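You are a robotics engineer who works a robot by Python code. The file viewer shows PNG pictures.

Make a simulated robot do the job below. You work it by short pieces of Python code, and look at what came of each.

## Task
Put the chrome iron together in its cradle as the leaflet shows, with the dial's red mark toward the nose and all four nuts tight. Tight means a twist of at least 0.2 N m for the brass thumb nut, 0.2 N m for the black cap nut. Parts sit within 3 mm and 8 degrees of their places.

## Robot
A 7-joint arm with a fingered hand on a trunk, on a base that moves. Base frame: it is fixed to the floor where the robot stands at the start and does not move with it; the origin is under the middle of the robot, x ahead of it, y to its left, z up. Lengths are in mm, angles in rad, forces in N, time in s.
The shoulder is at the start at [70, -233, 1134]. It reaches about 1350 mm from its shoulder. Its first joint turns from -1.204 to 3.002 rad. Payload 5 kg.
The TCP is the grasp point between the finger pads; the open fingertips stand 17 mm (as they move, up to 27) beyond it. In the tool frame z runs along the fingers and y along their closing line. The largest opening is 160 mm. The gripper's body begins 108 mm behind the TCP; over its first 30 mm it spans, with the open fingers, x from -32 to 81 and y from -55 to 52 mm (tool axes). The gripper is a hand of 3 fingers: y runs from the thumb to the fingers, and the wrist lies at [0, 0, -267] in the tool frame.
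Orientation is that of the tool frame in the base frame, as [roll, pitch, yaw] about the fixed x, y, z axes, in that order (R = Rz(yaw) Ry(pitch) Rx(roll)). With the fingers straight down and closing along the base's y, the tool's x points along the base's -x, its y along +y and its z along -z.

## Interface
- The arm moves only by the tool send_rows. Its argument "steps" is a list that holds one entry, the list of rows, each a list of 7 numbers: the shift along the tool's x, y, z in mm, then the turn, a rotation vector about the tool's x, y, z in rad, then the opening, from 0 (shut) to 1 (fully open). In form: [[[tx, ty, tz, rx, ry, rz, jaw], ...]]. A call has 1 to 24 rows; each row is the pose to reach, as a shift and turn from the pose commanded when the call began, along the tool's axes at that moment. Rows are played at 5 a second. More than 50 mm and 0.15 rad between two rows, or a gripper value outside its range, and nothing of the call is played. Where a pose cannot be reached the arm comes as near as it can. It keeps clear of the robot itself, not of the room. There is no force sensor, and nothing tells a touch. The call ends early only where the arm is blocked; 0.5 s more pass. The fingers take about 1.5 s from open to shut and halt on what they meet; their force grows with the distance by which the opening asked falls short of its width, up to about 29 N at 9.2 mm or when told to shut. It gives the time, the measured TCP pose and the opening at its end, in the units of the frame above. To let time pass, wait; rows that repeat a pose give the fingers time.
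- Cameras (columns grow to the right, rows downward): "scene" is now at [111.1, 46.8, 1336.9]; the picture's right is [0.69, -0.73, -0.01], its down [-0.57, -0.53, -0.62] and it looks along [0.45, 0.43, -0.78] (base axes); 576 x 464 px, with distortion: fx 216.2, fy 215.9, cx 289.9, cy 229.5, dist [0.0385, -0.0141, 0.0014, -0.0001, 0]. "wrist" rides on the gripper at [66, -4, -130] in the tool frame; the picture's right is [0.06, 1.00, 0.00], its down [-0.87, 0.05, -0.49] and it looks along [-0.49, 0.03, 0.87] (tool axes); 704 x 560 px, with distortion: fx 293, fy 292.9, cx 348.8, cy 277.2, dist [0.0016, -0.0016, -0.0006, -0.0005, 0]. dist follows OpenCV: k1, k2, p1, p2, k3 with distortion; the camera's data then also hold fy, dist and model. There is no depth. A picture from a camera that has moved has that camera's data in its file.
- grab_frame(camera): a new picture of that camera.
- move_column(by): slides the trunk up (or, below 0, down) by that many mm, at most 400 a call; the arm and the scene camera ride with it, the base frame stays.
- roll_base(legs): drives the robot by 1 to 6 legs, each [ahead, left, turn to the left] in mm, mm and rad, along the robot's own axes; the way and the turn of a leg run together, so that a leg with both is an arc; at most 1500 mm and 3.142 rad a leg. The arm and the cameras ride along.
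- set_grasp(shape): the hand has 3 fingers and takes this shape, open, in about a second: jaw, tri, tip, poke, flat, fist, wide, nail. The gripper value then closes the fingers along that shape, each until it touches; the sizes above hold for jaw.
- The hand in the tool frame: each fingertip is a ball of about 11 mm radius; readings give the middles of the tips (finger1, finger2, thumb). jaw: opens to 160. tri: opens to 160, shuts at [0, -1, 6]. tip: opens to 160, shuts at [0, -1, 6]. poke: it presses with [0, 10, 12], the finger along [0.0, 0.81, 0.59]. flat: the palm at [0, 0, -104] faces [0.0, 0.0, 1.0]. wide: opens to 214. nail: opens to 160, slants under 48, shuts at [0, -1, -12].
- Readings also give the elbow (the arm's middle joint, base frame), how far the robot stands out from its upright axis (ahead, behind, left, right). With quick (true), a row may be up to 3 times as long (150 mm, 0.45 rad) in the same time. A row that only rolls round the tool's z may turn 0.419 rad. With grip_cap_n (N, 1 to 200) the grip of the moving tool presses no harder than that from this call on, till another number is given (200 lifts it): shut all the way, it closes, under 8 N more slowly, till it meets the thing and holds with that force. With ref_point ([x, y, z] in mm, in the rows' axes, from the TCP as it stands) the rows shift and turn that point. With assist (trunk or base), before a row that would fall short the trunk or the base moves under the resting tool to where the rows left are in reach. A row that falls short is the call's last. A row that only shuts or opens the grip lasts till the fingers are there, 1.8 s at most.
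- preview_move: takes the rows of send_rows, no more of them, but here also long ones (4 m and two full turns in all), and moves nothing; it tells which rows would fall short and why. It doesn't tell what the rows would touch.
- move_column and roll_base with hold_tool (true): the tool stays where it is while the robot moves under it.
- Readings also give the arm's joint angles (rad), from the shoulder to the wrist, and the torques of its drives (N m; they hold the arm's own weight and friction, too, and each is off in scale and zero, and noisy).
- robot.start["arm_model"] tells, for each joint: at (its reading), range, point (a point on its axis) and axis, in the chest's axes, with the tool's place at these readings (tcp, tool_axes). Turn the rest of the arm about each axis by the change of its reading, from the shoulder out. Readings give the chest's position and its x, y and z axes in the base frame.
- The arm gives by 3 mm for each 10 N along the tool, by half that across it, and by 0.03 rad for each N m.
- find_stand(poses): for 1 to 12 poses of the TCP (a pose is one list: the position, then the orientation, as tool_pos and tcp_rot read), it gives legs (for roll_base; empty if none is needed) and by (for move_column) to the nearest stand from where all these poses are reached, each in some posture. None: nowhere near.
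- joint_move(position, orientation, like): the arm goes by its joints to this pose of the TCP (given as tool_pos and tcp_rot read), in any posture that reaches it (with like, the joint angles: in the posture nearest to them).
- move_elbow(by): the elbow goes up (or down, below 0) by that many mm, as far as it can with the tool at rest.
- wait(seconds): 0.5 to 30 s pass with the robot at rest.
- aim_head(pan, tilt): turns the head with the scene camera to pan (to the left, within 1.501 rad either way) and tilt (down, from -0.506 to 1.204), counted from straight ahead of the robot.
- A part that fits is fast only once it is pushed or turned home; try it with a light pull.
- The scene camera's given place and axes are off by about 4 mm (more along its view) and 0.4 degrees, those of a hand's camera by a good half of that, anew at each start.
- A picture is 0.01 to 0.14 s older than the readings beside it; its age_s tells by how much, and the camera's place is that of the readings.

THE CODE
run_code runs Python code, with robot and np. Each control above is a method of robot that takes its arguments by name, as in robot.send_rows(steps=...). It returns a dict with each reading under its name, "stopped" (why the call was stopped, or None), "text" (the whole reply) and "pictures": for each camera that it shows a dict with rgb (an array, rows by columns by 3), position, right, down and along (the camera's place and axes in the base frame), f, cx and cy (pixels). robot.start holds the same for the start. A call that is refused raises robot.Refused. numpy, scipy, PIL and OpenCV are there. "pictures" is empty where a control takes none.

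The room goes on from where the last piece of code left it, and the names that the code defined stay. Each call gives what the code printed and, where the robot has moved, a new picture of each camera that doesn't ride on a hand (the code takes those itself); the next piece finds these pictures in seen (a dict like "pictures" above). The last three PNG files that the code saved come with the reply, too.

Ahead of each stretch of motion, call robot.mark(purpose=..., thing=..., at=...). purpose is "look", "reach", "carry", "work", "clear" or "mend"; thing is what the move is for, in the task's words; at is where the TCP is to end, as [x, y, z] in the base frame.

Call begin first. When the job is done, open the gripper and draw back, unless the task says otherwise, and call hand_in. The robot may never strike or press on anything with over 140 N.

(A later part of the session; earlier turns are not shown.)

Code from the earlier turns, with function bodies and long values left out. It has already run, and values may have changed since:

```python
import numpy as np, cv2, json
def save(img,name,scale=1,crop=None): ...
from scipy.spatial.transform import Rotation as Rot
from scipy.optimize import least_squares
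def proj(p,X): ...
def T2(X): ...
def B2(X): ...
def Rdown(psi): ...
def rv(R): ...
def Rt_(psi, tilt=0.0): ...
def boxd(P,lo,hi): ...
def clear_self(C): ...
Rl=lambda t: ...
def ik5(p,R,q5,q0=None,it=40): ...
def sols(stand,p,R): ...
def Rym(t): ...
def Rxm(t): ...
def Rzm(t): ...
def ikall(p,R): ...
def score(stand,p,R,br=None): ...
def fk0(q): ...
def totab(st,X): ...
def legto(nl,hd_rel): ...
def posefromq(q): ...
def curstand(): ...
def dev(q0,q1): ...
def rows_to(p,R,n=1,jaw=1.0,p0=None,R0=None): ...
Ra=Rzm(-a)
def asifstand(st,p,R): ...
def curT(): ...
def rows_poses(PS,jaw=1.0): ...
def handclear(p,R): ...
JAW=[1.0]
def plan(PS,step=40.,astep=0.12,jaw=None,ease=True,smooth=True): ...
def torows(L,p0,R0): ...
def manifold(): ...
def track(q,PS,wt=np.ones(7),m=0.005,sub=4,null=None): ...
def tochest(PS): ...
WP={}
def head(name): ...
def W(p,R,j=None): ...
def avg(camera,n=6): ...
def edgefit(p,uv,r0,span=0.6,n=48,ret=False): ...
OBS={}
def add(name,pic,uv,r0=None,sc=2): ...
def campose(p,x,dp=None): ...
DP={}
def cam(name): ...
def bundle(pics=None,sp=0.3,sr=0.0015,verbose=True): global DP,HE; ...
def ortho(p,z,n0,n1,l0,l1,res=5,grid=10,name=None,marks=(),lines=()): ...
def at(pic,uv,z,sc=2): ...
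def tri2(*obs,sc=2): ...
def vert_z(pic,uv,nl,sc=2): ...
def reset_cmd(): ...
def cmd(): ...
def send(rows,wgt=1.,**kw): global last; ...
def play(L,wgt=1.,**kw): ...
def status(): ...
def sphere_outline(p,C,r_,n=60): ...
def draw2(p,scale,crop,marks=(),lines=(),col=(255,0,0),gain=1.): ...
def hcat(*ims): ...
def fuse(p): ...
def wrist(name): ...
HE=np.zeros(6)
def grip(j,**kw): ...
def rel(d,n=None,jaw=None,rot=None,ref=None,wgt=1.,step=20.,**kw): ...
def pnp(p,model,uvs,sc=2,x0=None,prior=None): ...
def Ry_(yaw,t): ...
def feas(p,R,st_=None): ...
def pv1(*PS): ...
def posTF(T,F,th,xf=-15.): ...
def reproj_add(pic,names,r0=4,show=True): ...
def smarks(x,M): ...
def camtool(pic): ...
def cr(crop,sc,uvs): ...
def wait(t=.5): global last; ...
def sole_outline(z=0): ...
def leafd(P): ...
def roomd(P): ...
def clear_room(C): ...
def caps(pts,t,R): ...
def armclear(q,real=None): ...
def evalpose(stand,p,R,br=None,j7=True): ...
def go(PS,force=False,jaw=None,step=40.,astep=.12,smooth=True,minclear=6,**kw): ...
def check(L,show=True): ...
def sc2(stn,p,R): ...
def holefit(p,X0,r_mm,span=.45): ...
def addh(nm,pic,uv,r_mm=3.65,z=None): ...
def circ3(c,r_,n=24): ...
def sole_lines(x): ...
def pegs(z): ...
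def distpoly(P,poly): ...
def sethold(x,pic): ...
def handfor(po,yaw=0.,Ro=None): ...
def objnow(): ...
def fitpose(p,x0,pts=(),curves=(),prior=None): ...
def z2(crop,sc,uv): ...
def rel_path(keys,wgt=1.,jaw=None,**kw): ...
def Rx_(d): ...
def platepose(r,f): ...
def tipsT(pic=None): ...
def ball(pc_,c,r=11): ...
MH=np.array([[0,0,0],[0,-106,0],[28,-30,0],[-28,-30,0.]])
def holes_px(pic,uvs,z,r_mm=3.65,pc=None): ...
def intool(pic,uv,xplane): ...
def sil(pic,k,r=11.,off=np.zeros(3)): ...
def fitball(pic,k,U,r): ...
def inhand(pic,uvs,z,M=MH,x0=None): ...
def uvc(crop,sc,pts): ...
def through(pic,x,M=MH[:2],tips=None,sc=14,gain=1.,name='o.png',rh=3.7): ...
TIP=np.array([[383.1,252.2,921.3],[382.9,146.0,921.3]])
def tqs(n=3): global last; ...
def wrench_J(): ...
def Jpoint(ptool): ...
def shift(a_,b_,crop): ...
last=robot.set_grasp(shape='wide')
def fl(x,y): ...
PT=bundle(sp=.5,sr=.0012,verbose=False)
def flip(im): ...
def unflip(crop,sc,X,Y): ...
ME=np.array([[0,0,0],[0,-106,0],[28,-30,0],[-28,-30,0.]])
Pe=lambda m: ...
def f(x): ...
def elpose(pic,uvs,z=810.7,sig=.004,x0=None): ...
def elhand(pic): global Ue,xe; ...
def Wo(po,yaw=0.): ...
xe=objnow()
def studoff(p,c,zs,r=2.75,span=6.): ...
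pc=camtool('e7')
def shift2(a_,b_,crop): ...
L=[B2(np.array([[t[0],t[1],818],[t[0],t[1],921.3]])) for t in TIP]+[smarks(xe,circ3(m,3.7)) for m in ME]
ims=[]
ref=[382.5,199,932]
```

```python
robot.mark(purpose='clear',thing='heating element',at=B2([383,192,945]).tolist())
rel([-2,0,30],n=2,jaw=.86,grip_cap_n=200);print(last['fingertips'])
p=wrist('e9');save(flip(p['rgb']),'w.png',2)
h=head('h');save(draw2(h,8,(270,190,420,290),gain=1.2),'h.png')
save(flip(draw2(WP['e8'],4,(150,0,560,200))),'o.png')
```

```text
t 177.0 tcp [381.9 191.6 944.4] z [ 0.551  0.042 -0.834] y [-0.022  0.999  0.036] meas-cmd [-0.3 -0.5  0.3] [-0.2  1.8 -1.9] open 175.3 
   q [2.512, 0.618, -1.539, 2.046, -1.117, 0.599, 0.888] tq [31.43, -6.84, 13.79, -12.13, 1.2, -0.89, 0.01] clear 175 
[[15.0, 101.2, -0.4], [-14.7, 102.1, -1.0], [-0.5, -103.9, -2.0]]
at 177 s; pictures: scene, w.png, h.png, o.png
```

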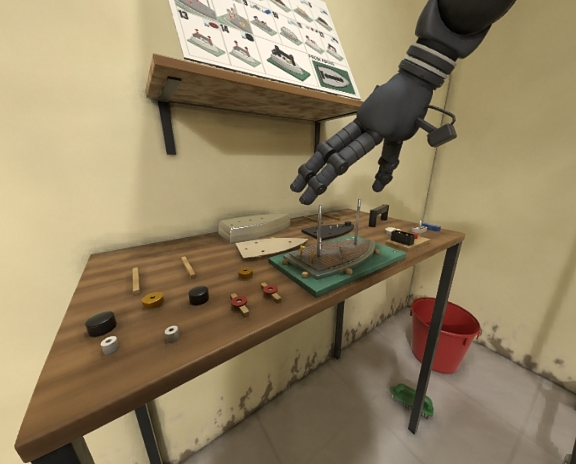

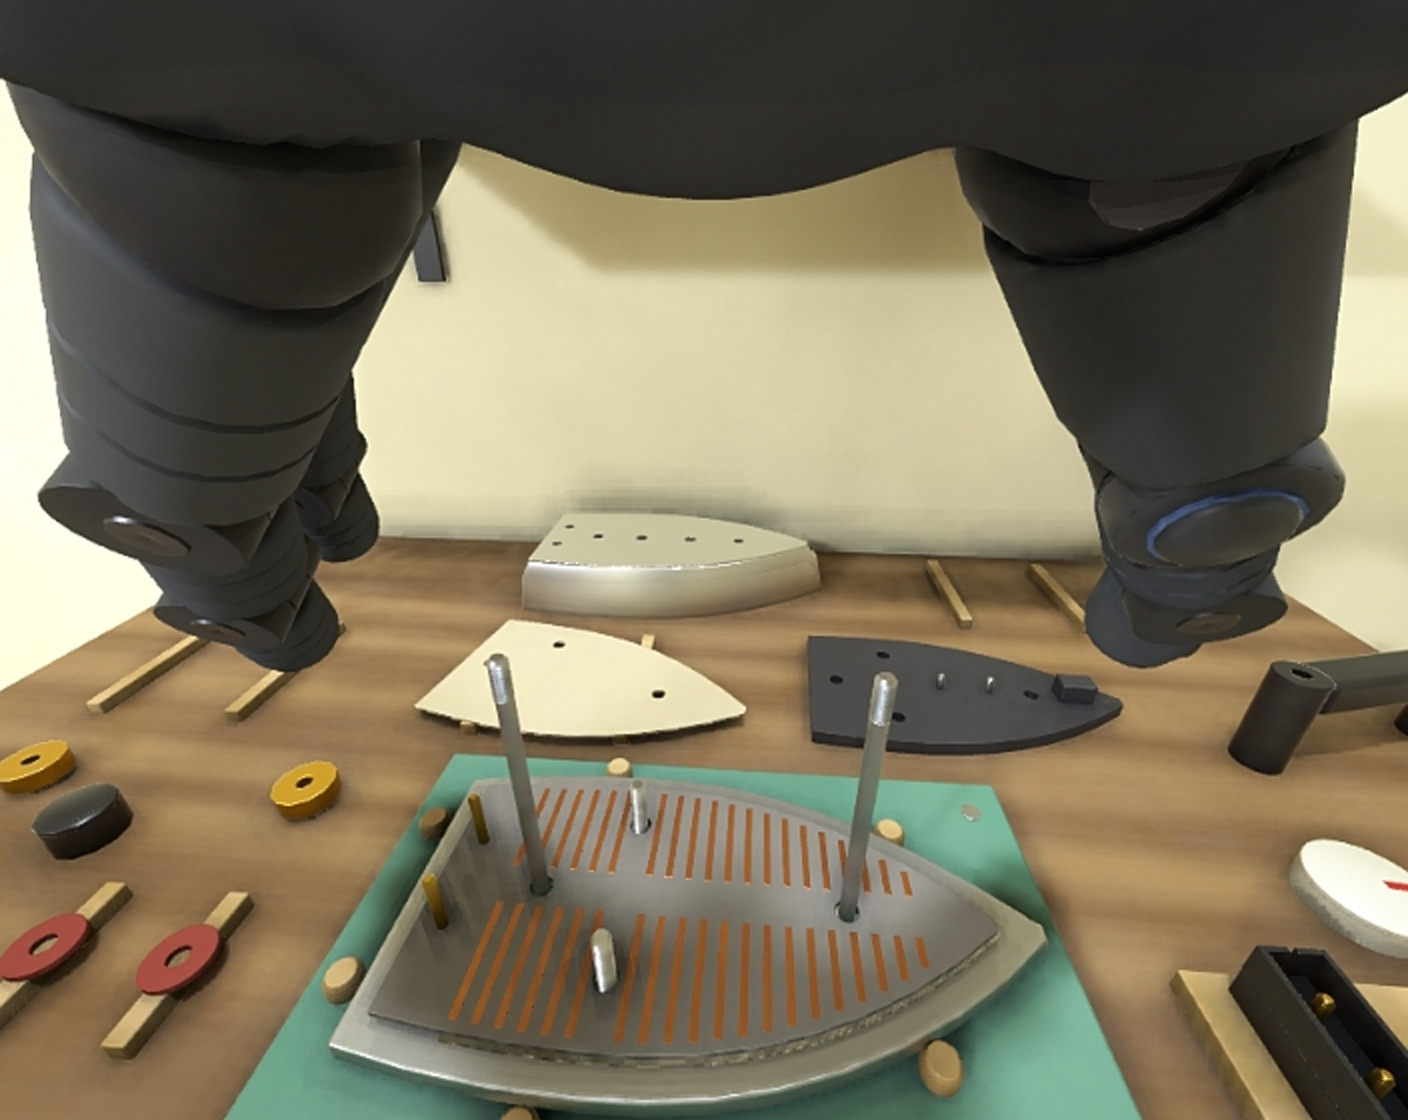

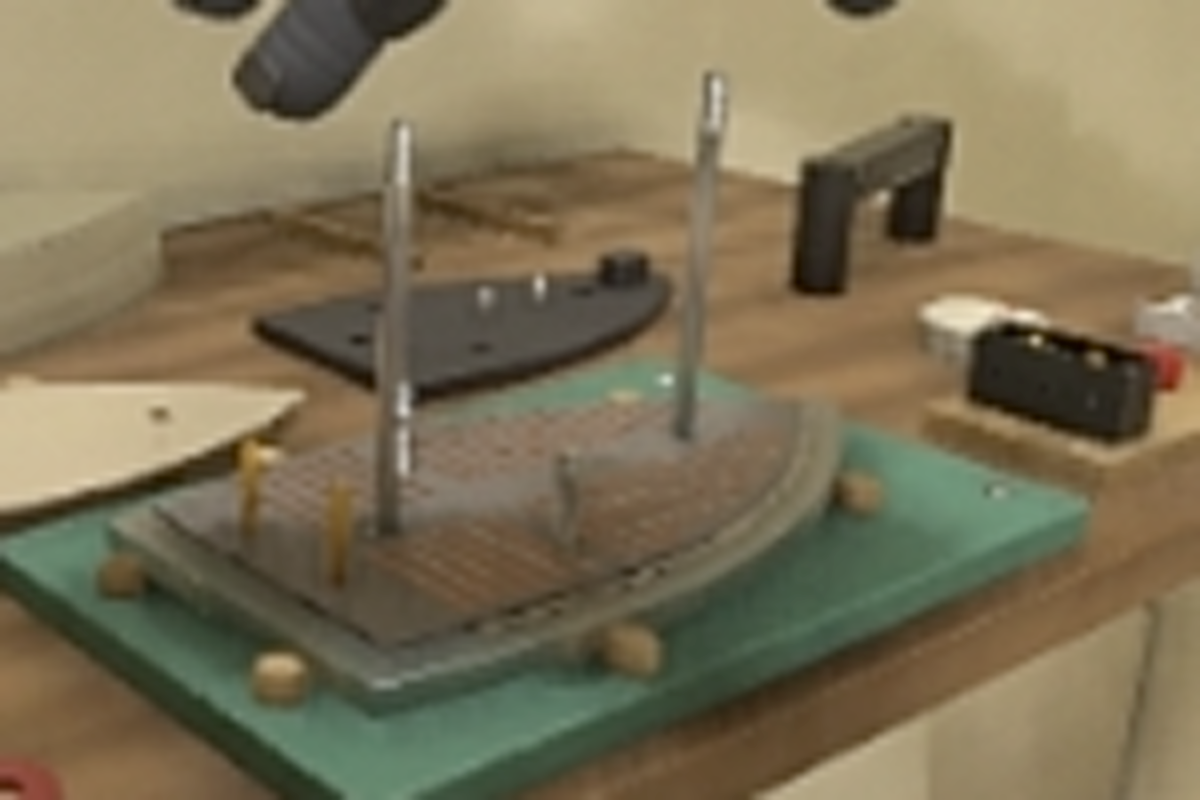

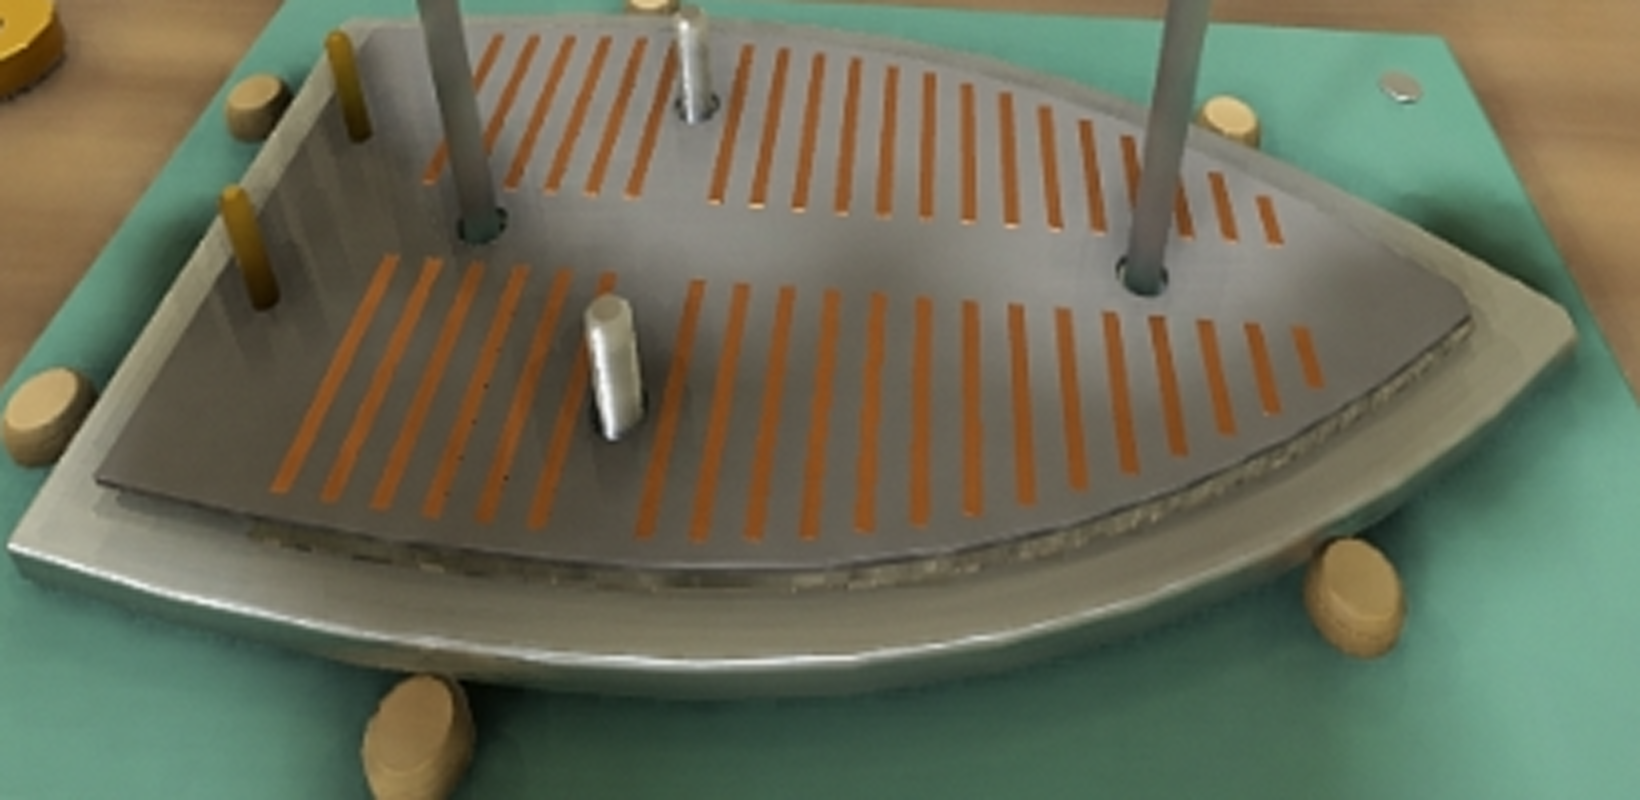

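```python
PT['m2n_a']=np.array([549.7,298.3,809.2]);PT['m2n_f']=np.array([507.2,229.1,809.2])
for nm,uv in dict(m2n_a=(559,644),m2n_f=(658,694),pp_r=(836,679),pp_a=(883,655),pp_f=(1031,694),cv_p1=(569,526),cv_p2=(557,543),cv_r=(598,536),cv_lamp=(642,538),cv_dial=(690,539),cv_f=(739,541)).items():
    if nm[:2]=='cv': add(nm,'e9',fl(*uv))
    else: X,r_,e=addh(nm,'e9',fl(*uv),3.7);print(nm,(X-PT[nm]).round(1))
add('nut2','e9',fl(304,783));add('nut1','e9',fl(30,760));add('scr1','e9',fl(971,812))
c8=(140,150,540,330)
OBS['st_r']['e9']=(np.array(fl(495,661))+.5)/2-.5
PT=bundle(sp=.5,sr=.0012,verbose=False);print(DP['e9'].round(3),HE.round(4),PT['m2n_a'],PT['m2n_f'],PT['st_r'])
ortho('a1',809.2,440,600,170,370,res=6,name='o2.png');ortho('e9',807.7,440,600,170,370,res=6,name='o3.png');
```

```text
m2n_a [-0.   1.1  0. ]
m2n_f [0.7 1.3 0. ]
pp_r [-0.2  0.5  0. ]
pp_a [-0.8  0.7  0. ]
pp_f [-0.9  1.2  0. ]
[-0.12   0.317  0.109 -0.002 -0.001 -0.001] [-0.081  1.424 -2.199 -0.005  0.002 -0.004] [550.25  298.962 808.66 ] [507.446 229.772 809.607] [383.195 252.383 920.471]
at 177 s; pictures: o2.png, o3.png
```

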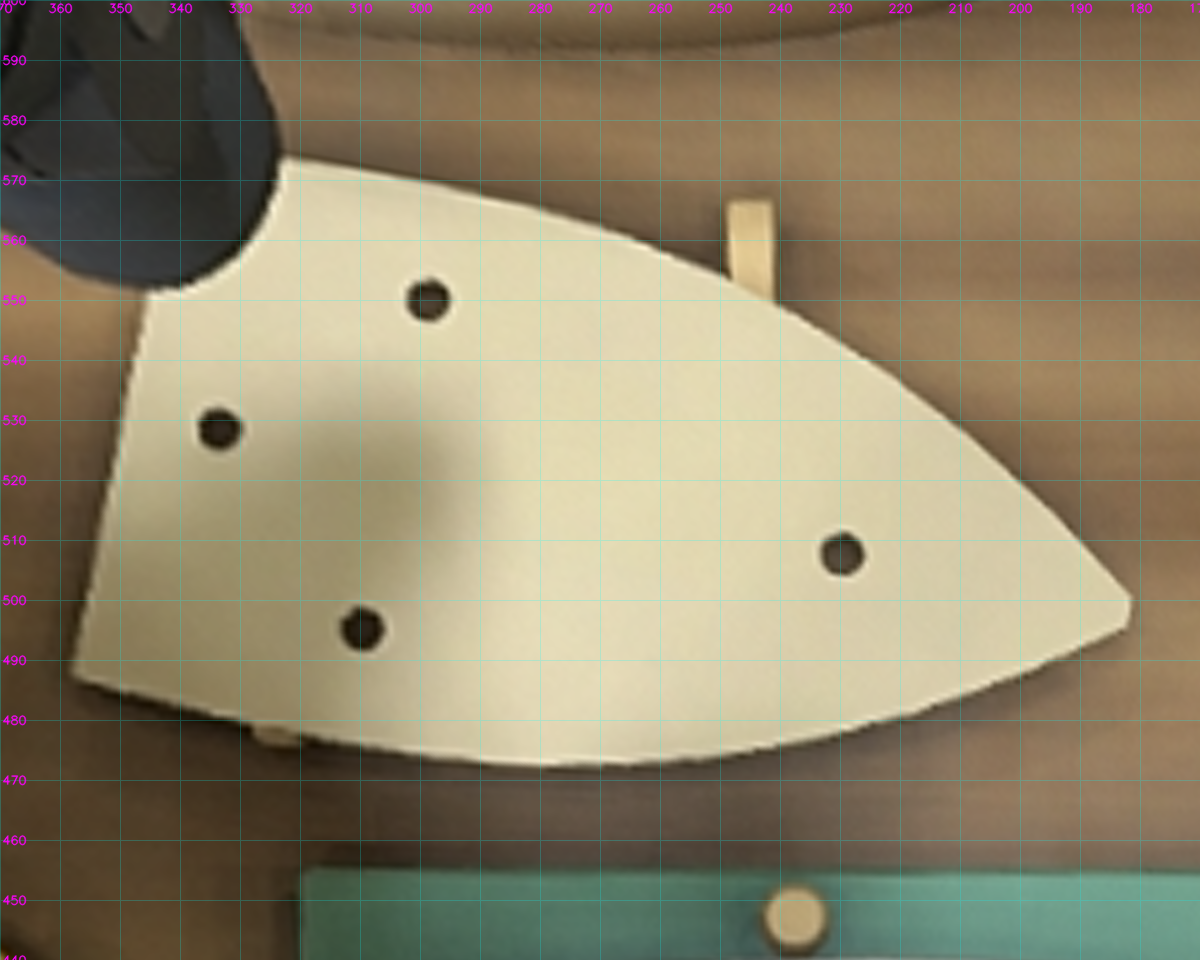

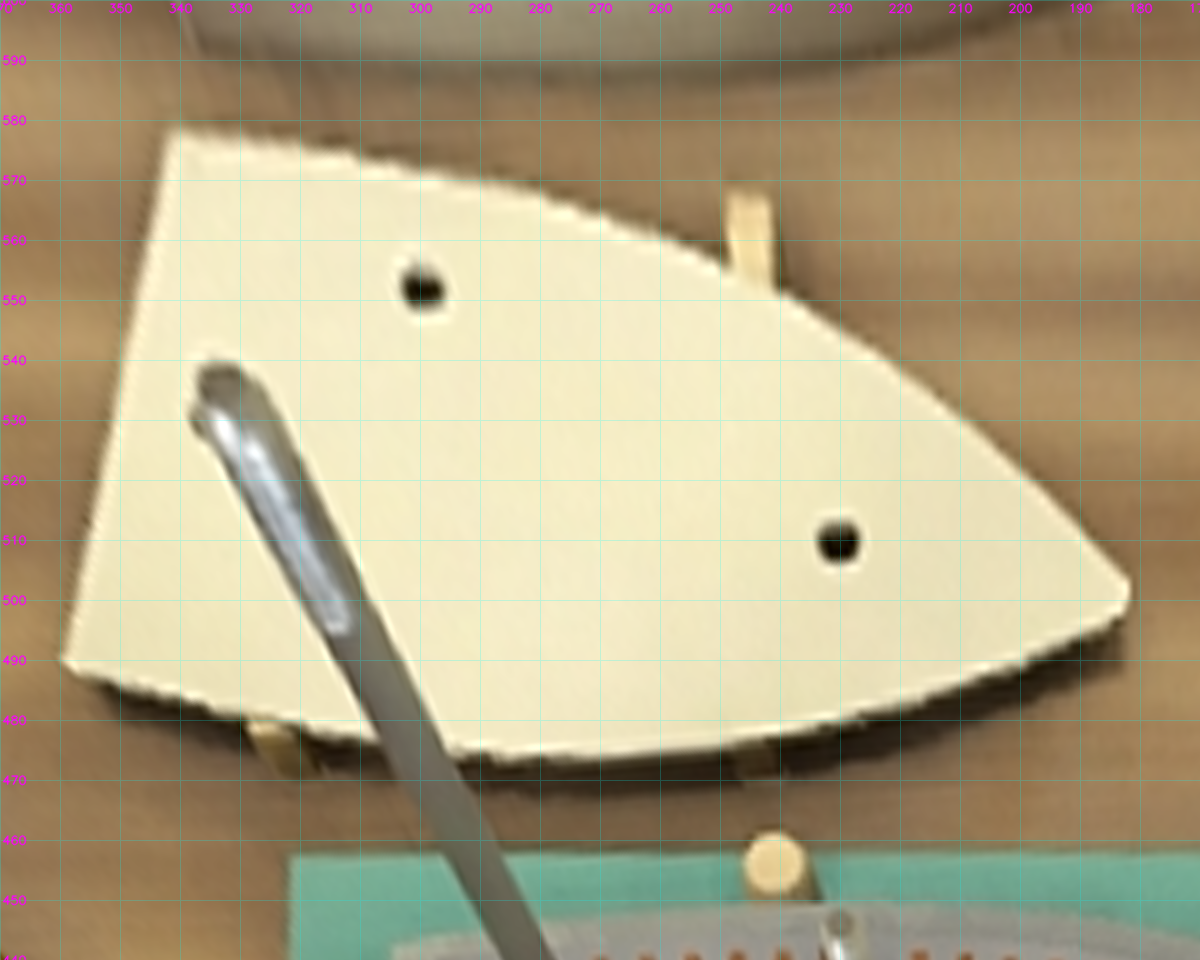

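```python
def Rot_(v): return cv2.Rodrigues(np.array(v,float))[0]
xm2,e=pnp('a1',MH,[(OBS[k]['a1']+.5)*2-.5 for k in('m2n_r','m2n_f','m2n_a','m2n_b')],x0=np.r_[528,333,809,0,0,-.2],prior=lambda x:x[3:5]/.002);print(xm2.round(3),e)
def m2grip(xm,tilt=.15):
    Rm=Rot_([0,0,xm[5]]);piv=np.array([478.5,0,xm[2]-1.5]);Rt=Rot_([0,-tilt,0])
    c=xm[:3]+Rm@[1.8,-49,16.4]
    return piv+Rt@(c-piv),Rt@Rm@Rdown(np.pi)
pg,Rg=m2grip(xm2);print(pg,Rg[:,2],feas(pg,Rg))
robot.mark(purpose='reach',thing='second mica sheet',at=B2(pg).tolist())
last=robot.set_grasp(shape='jaw');JAW[0]=1.
PS=[W([425,215,972],Rt_(np.pi*.66,-.38),.85),W([468,268,930],Rot_([0,-.2,0])@Rdown(np.pi-.45),.55),W(pg+[-17,0,26],Rg,.46)]
L=plan(PS);check(L)
for p_,R_,j_ in L:
    p_=T2(p_);R_=Ra.T@R_;y_=j_*80+11;print(p_.round(0),(p_+R_@[0,-y_,6]).round(0),(p_+R_@[15,y_,6]).round(0),(p_+R_@[15,72,-58]).round(0),(p_+R_@[81,0,-108]).round(0))
```

```text
[528.704 333.642 808.69    0.      0.     -0.198] 0.1369755828147845
[517.691 285.243 831.216] [ 0.149  0.    -0.989] n22 best 0.26 q[ 2.52  0.12 -1.76  1.75 -1.15  0.8  -0.5 ] room 13 self 88
rows 14 err 0.0 clear min 23 end 23 q end [ 2.62  0.13 -1.82  1.77 -1.04  0.88 -0.45] | every row is in reach
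[387. 193. 950.] [397. 104. 942.] [371. 282. 939.] [338. 261. 992.] [261. 183. 998.]
[397. 197. 959.] [415. 112. 953.] [372. 282. 947.] [ 343.  260. 1003.] [ 275.  175. 1012.]
[406. 202. 966.] [432. 121. 960.] [373. 281. 954.] [ 348.  260. 1011.] [ 290.  168. 1025.]
[415. 207. 970.] [448. 132. 965.] [375. 280. 958.] [ 353.  260. 1016.] [ 305.  163. 1034.]
[424. 214. 972.] [462. 144. 966.] [376. 279. 961.] [ 358.  261. 1020.] [ 321.  160. 1041.]
[431. 221. 971.] [474. 159. 968.] [379. 277. 958.] [ 362.  264. 1018.] [ 335.  161. 1045.]
[438. 229. 968.] [484. 174. 967.] [383. 276. 952.] [ 365.  268. 1013.] [ 349.  165. 1046.]
[444. 238. 962.] [493. 191. 963.] [388. 276. 945.] [ 369.  272. 1006.] [ 362.  170. 1045.]
[450. 248. 954.] [501. 208. 957.] [394. 277. 936.] [373. 277. 997.] [ 377.  177. 1042.]
[458. 257. 944.] [508. 225. 948.] [402. 277. 927.] [378. 281. 987.] [ 392.  185. 1037.]
[466. 266. 933.] [516. 241. 936.] [412. 278. 915.] [385. 285. 975.] [ 408.  193. 1030.]
[477. 274. 912.] [527. 256. 915.] [425. 279. 897.] [395. 286. 956.] [ 429.  199. 1013.]
[493. 282. 877.] [541. 269. 879.] [443. 280. 863.] [411. 285. 922.] [455. 203. 980.]
[501. 285. 857.] [548. 276. 858.] [452. 280. 844.] [419. 285. 904.] [469. 206. 962.]
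at 178 s; pictures: scene
```

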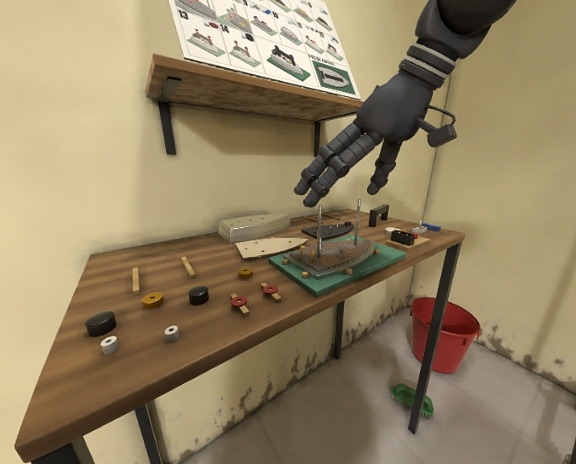

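```python
go(PS);wait(.5)
p=wrist('m1');save(p['rgb'],'w.png',2);print(tipsT().round(1))
h=head('h');save(draw2(h,3,(150,40,450,300),gain=1.2),'h.png')
```

```text
rows 14 err 0.0 clear min 23 end 23 q end [ 2.62  0.13 -1.82  1.77 -1.04  0.88 -0.45] | every row is in reach
t 181.3 tcp [500.9 284.6 856.7] z [ 0.151 -0.001 -0.989] y [-0.969  0.196 -0.148] meas-cmd [-0.2 -1.2 -0.7] [-1.9  1.3 -1.1] open 72.5 
   q [2.625, 0.127, -1.827, 1.772, -1.045, 0.883, -0.454] tq [33.12, 12.3, 11.36, -12.73, 0.35, -0.42, 0.01] clear 21 
181.8 opening 73.3 tips [[14.7, 47.1, 6.7], [-13.7, 46.5, 6.2], [0.3, -48.8, 5.1]] tq [33.42, 12.9, 12.2, -13.31, 0.3, -0.37, -0.06] [501.1 284.7 856.9]
[[453.7 279.6 842.8]
 [459.7 307.3 844.2]
 [549.1 274.7 859.2]]
at 182 s; pictures: scene, w.png, h.png
```

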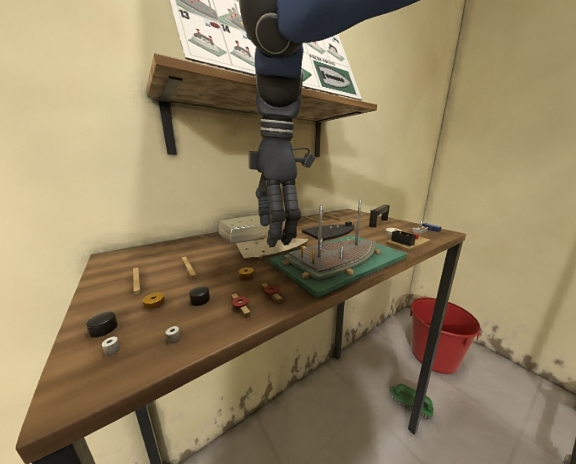

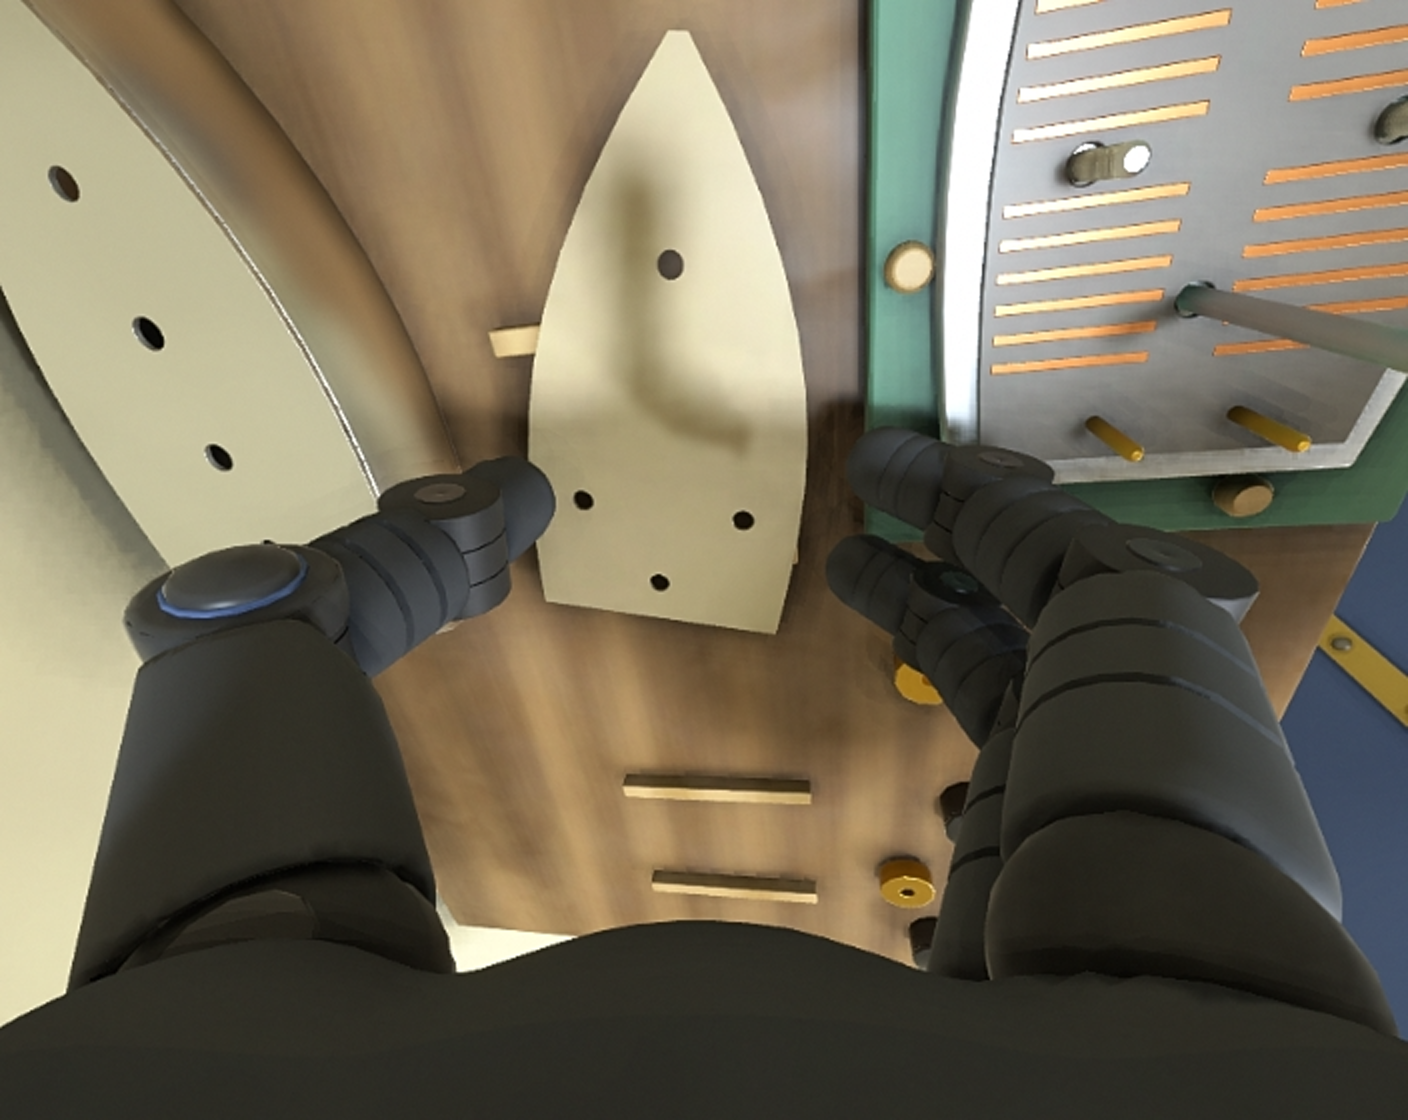

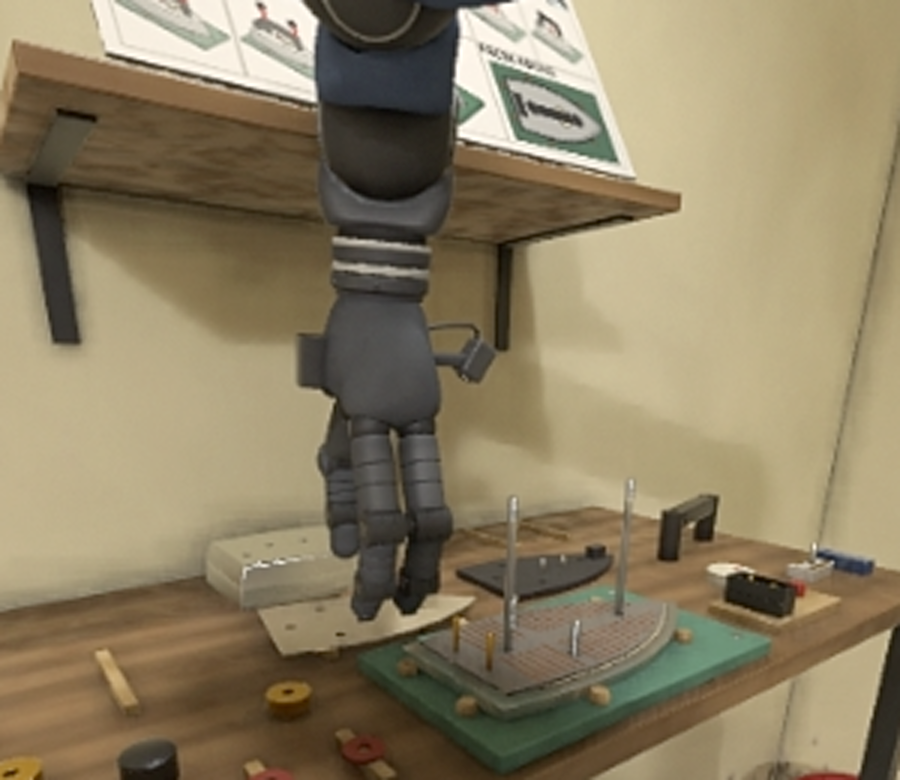

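```python
def platefit(pic,uvs,z,M=MH,x0=None,sig=.004,r=3.65):
    pc=camtool(pic);U_=holes_px(pic,uvs,z,r,pc=pc);x_,e=pnp(pc,M,U_,x0=x0,prior=lambda x:x[3:5]/sig);print(pic,x_.round(3),round(e,2));return x_,U_
xm,Um=platefit('m1',[(660,582),(670,264),(584,499),(743,520)],809,x0=xm2)
def kabsch(A,B):
    A=np.array(A,float);B=np.array(B,float);R=Rot.align_vectors(B-B.mean(0),A-A.mean(0))[0].as_matrix();return B.mean(0)-R@A.mean(0),R
off=xm[:3]-xm2[:3];piv=np.array([478.5+off[0],0,xm[2]-1.5]);Rt=Rot_([0,-.15,0])
Bp=np.array([[-47.7,-61,10.3],[-48.9,-31,10.3],[43.6,-50,11.8]])@Rot_([0,0,xm[5]]).T+xm[:3];Bp=piv+(Bp-piv)@Rt.T
TT=np.array([[15,45.3,6.2],[-15,45.3,6.2],[0,-47.1,5.]])
pg,Rg=kabsch(TT,Bp);print(pg.round(1),Rg[:,2].round(3),(TT@Rg.T+pg).round(1),Bp.round(1),feas(pg,Rg))
go([W(pg+[-5,0,12],Rg,.439),W(pg+[-.3,0,5],Rg,.439),W(pg+[0,0,1.5],Rg,.439),W(pg+[0,0,-1.5],Rg,.439)],step=6,smooth=False)
print(tipsT().round(1));p=wrist('m2');save(draw2(p,4,(180,100,520,380),gain=1.3),'w.png')
h=head('h');save(draw2(h,12,(230,210,320,275),gain=1.3),'h.png')
```

```text
m1 [529.048 333.63  808.813   0.     -0.     -0.197] 0.13
[513.4 287.3 830.9] [ 0.153  0.    -0.988] [[467.4 283.2 817.5]
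 [474.3 312.4 818.6]
 [559.4 276.4 833. ]] [[468.7 283.2 817.7]
 [473.3 312.8 818.4]
 [559.1 276.1 832.9]] n21 best 0.35 q[ 2.56  0.12 -1.81  1.78 -1.07  0.82 -0.42] room 18 self 88
rows 7 err 0.0 clear min 15 end 18 q end [ 2.59  0.11 -1.82  1.79 -1.03  0.83 -0.39] | every row is in reach
t 183.5 tcp [512.  290.1 830.7] z [ 0.151  0.    -0.989] y [-0.962  0.229 -0.147] meas-cmd [-1.3  1.6  0.7] [-2.1  1.   0.3] open 71.6 
   q [2.585, 0.11, -1.819, 1.784, -1.038, 0.836, -0.398] tq [34.02, 11.71, 10.96, -12.26, 0.12, -0.2, -0.14] clear 18 
[[464.9 286.3 817.8]
 [471.8 315.4 818.2]
 [559.6 278.6 832.8]]
at 183 s; pictures: scene, w.png, h.png
```

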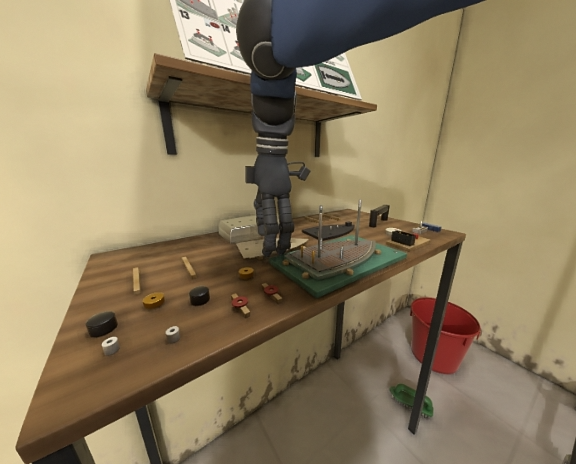

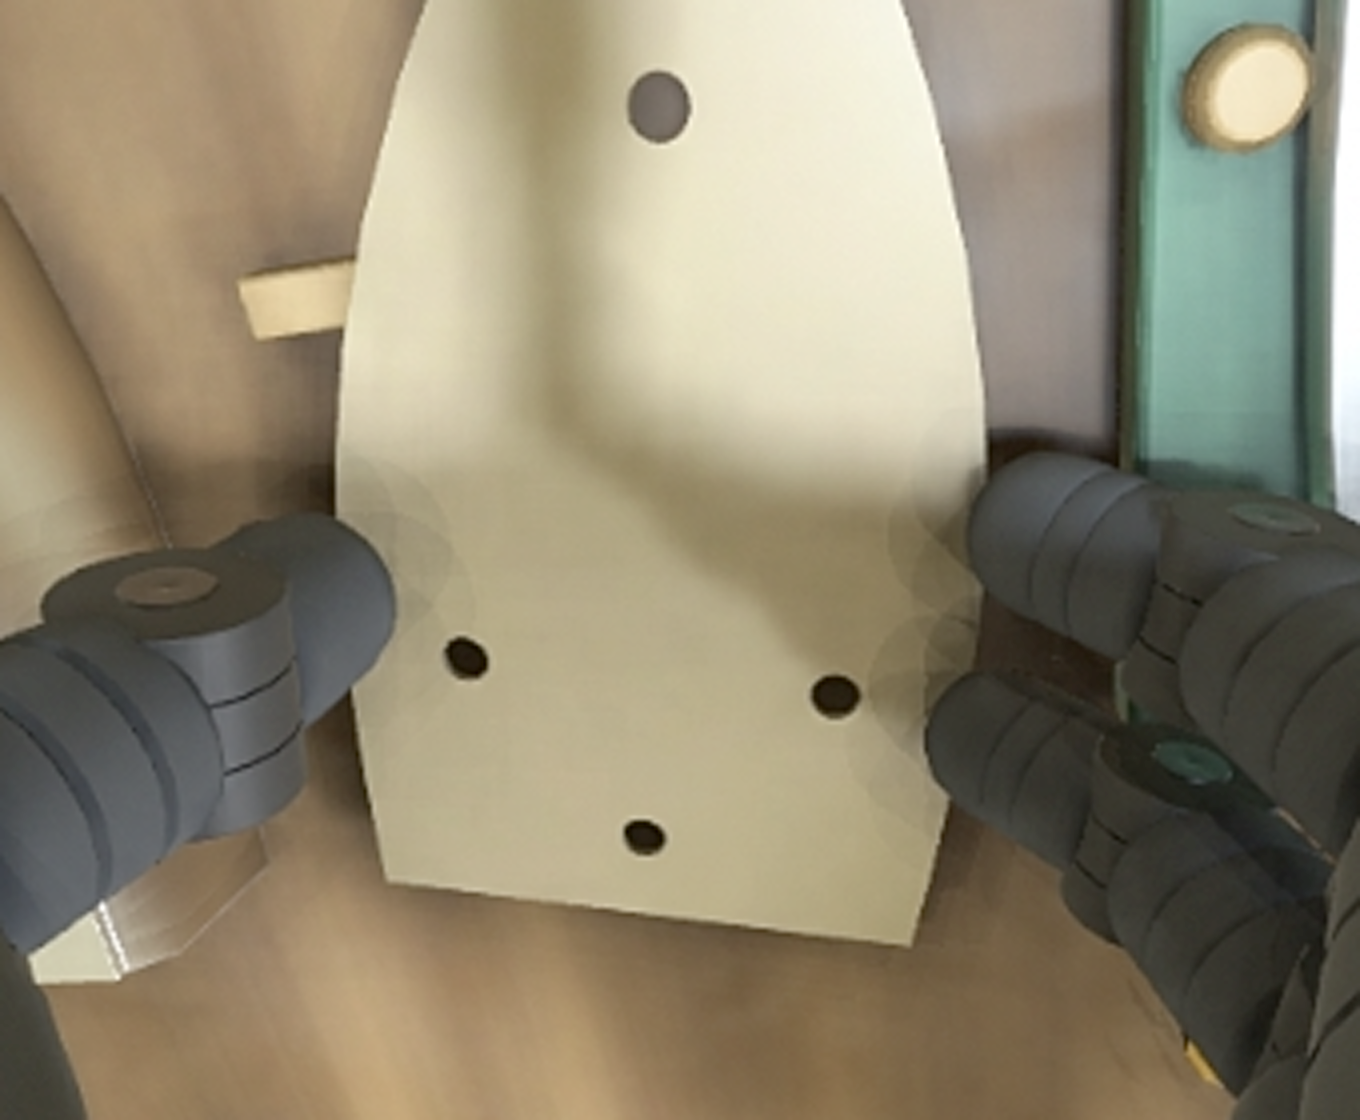

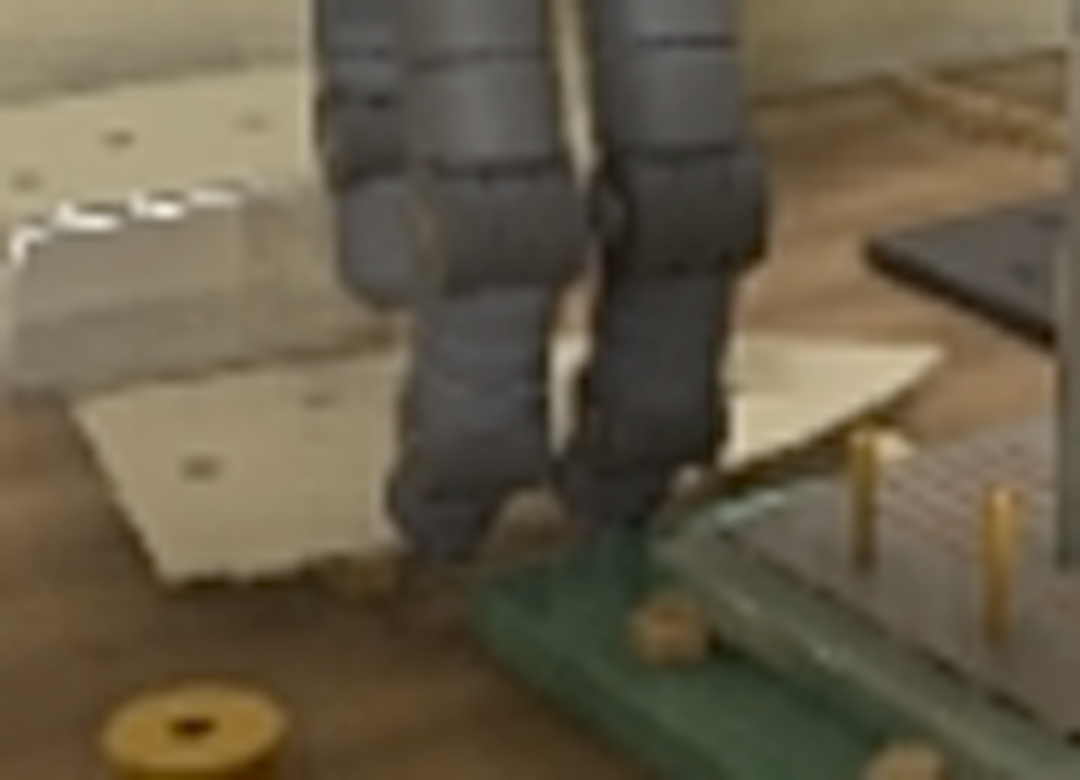

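```python
c0=np.array([180,100])
xm,Um=platefit('m2',uvc(c0,4,[(644,836),(659,106),(467,657),(835,695)]),809,x0=xm,sig=1)
def tipsfit(pic):
    out=[]
    for k,r_ in enumerate((10.3,10.3,11.8)):
        Us=sil(pic,k);t=WP[pic]['tips'][k].copy()
        if len(Us)>5:
            o_,d_=fitball(pic,k,Us,r_)
            t=least_squares(lambda c:np.r_[(np.linalg.norm(np.cross(d_,c+[-.43,.32,0]-o_),axis=1)-r_)/.3,(c[0]-[15,-15,0][k])/.3,(c[2]-t[2])/.4,(c[1]-t[1])/.7],t,loss='soft_l1').x
        out.append(t)
    return np.array(out)
tf=tipsfit('m2');print(tf.round(1),last['fingertips']);Tt=T2(tf@WP['m2']['tR'].T+WP['m2']['tp']);print(Tt.round(1),((Tt-xm[:3])@Rot_(xm[3:])).round(1))
ortho(camtool('m2'),809,440,600,170,370,res=6,name='o2.png',marks=[list(t[:2])+[1] for t in Tt]);
# half-width of the mica along its axis, from the first sheet
pa=cam('a5b');xa,_=platefit('a5b',[(689,588),(714,255),(610,507),(779,517)],809.2,x0=np.r_[514,565,809.2,0,0,.03]);pa=camtool('a5b')
def halfw(p,x,ys,side):
    out=[]
    for y in ys:
        s=np.arange(25,52,.05);U_=proj(p,smarks(x,np.c_[side*s,np.full_like(s,y),0*s]));V=cv2.remap(p['rgb'].astype(np.float32),U_[None,:,0].astype(np.float32),U_[None,:,1].astype(np.float32),cv2.INTER_CUBIC)[0].mean(1);G=V[:-10]-V[10:];out.append(s[G.argmax()+5])
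    return np.array(out)
ys=-np.arange(-10,91,10.);HW=(halfw(pa,xa,ys,1)+halfw(pa,xa,ys,-1))/2;print(np.c_[ys,HW].round(1).tolist())
```

```text
m2 [527.716 336.147 809.032   0.006   0.003  -0.196] 0.04
[[ 17.4  44.2   5.8]
 [-14.9  46.1   6.4]
 [ -0.1 -47.7   5.1]] [[14.7, 46.3, 5.6], [-15.1, 46.3, 6.3], [0.3, -48.8, 5.1]]
[[466.4 283.2 817.9]
 [472.  315.1 818.1]
 [558.6 279.2 832.7]] [[-49.9 -63.8   9. ]
 [-50.6 -31.4   9.1]
 [ 41.3 -49.7  24.1]]
a5b [513.543 566.435 807.731  -0.      0.      0.034] 0.06
[[10.0, 45.6], [-0.0, 46.2], [-10.0, 46.7], [-20.0, 46.9], [-30.0, 46.9], [-40.0, 46.8], [-50.0, 45.9], [-60.0, 44.8], [-70.0, 42.9], [-80.0, 40.6], [-90.0, 37.7]]
at 183 s; pictures: o2.png
```

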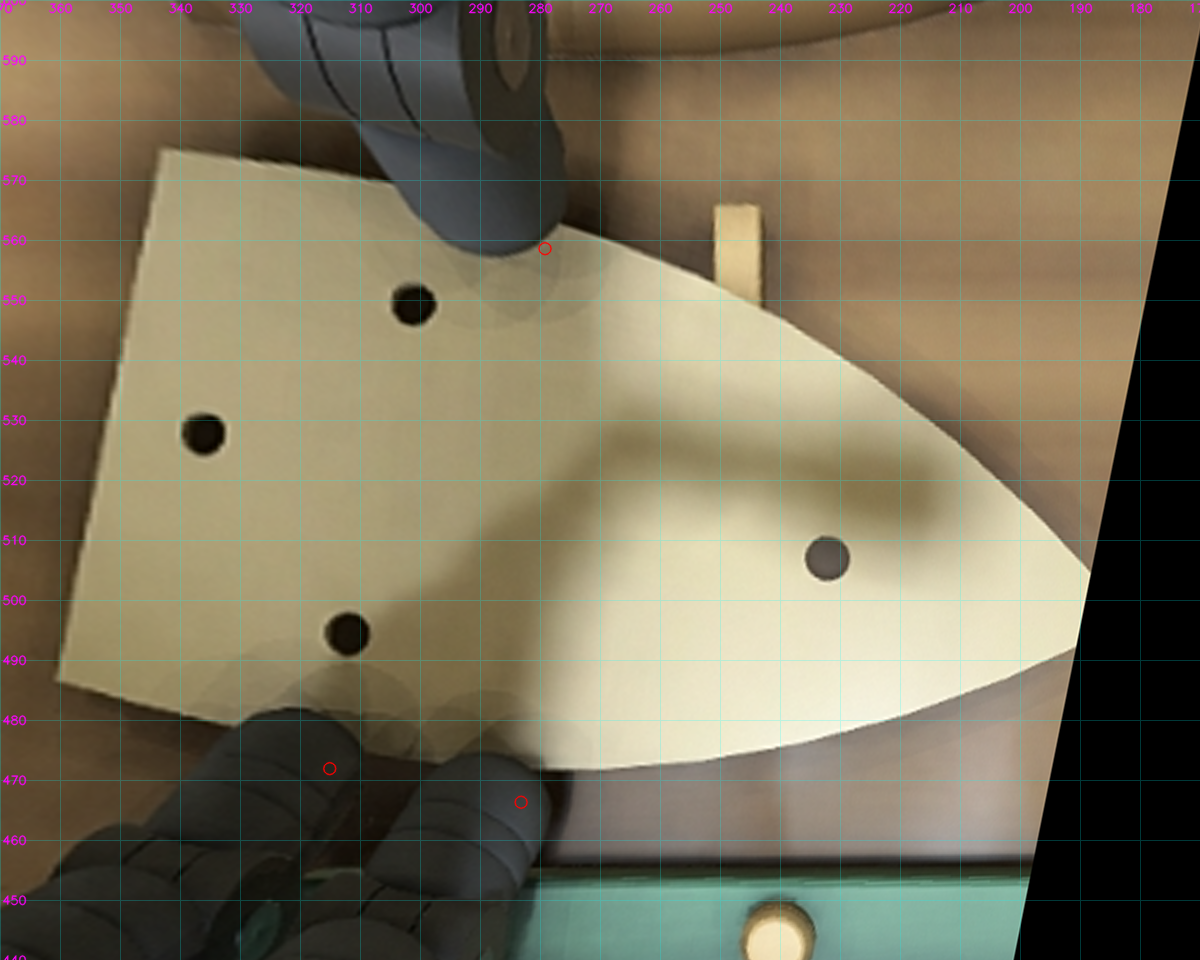

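```python
ref=Tt[1];d=Rot_([0,0,xm[5]])@[1.3,-4,0];rt=[0,0,.11]
rel_path([(d*.3+[0,0,2.5],[0,0,.04],ref),(d+[0,0,2.5],rt,ref),(d+[0,0,.5],rt,ref),(d+[0,0,-1.2],rt,ref)])
print(tipsT().round(1));p=wrist('m3');save(draw2(p,4,(180,100,520,380),gain=1.3),'w.png')
h=head('h');save(draw2(h,12,(230,210,320,275),gain=1.3),'h.png')
```

```text
t 184.7 tcp [516.1 290.2 829.5] z [ 0.145  0.018 -0.989] y [-0.982  0.121 -0.142] meas-cmd [-0.2  1.4  0.7] [-1.4  5.6  1.3] open 71.6 
   q [2.585, 0.108, -1.831, 1.773, -1.016, 0.852, -0.504] tq [33.67, 11.06, 11.23, -12.54, 0.29, -0.78, -0.02] clear 14 
[[469.7 281.3 816.9]
 [473.3 310.9 817.2]
 [564.7 284.1 831.4]]
at 185 s; pictures: scene, w.png, h.png
```

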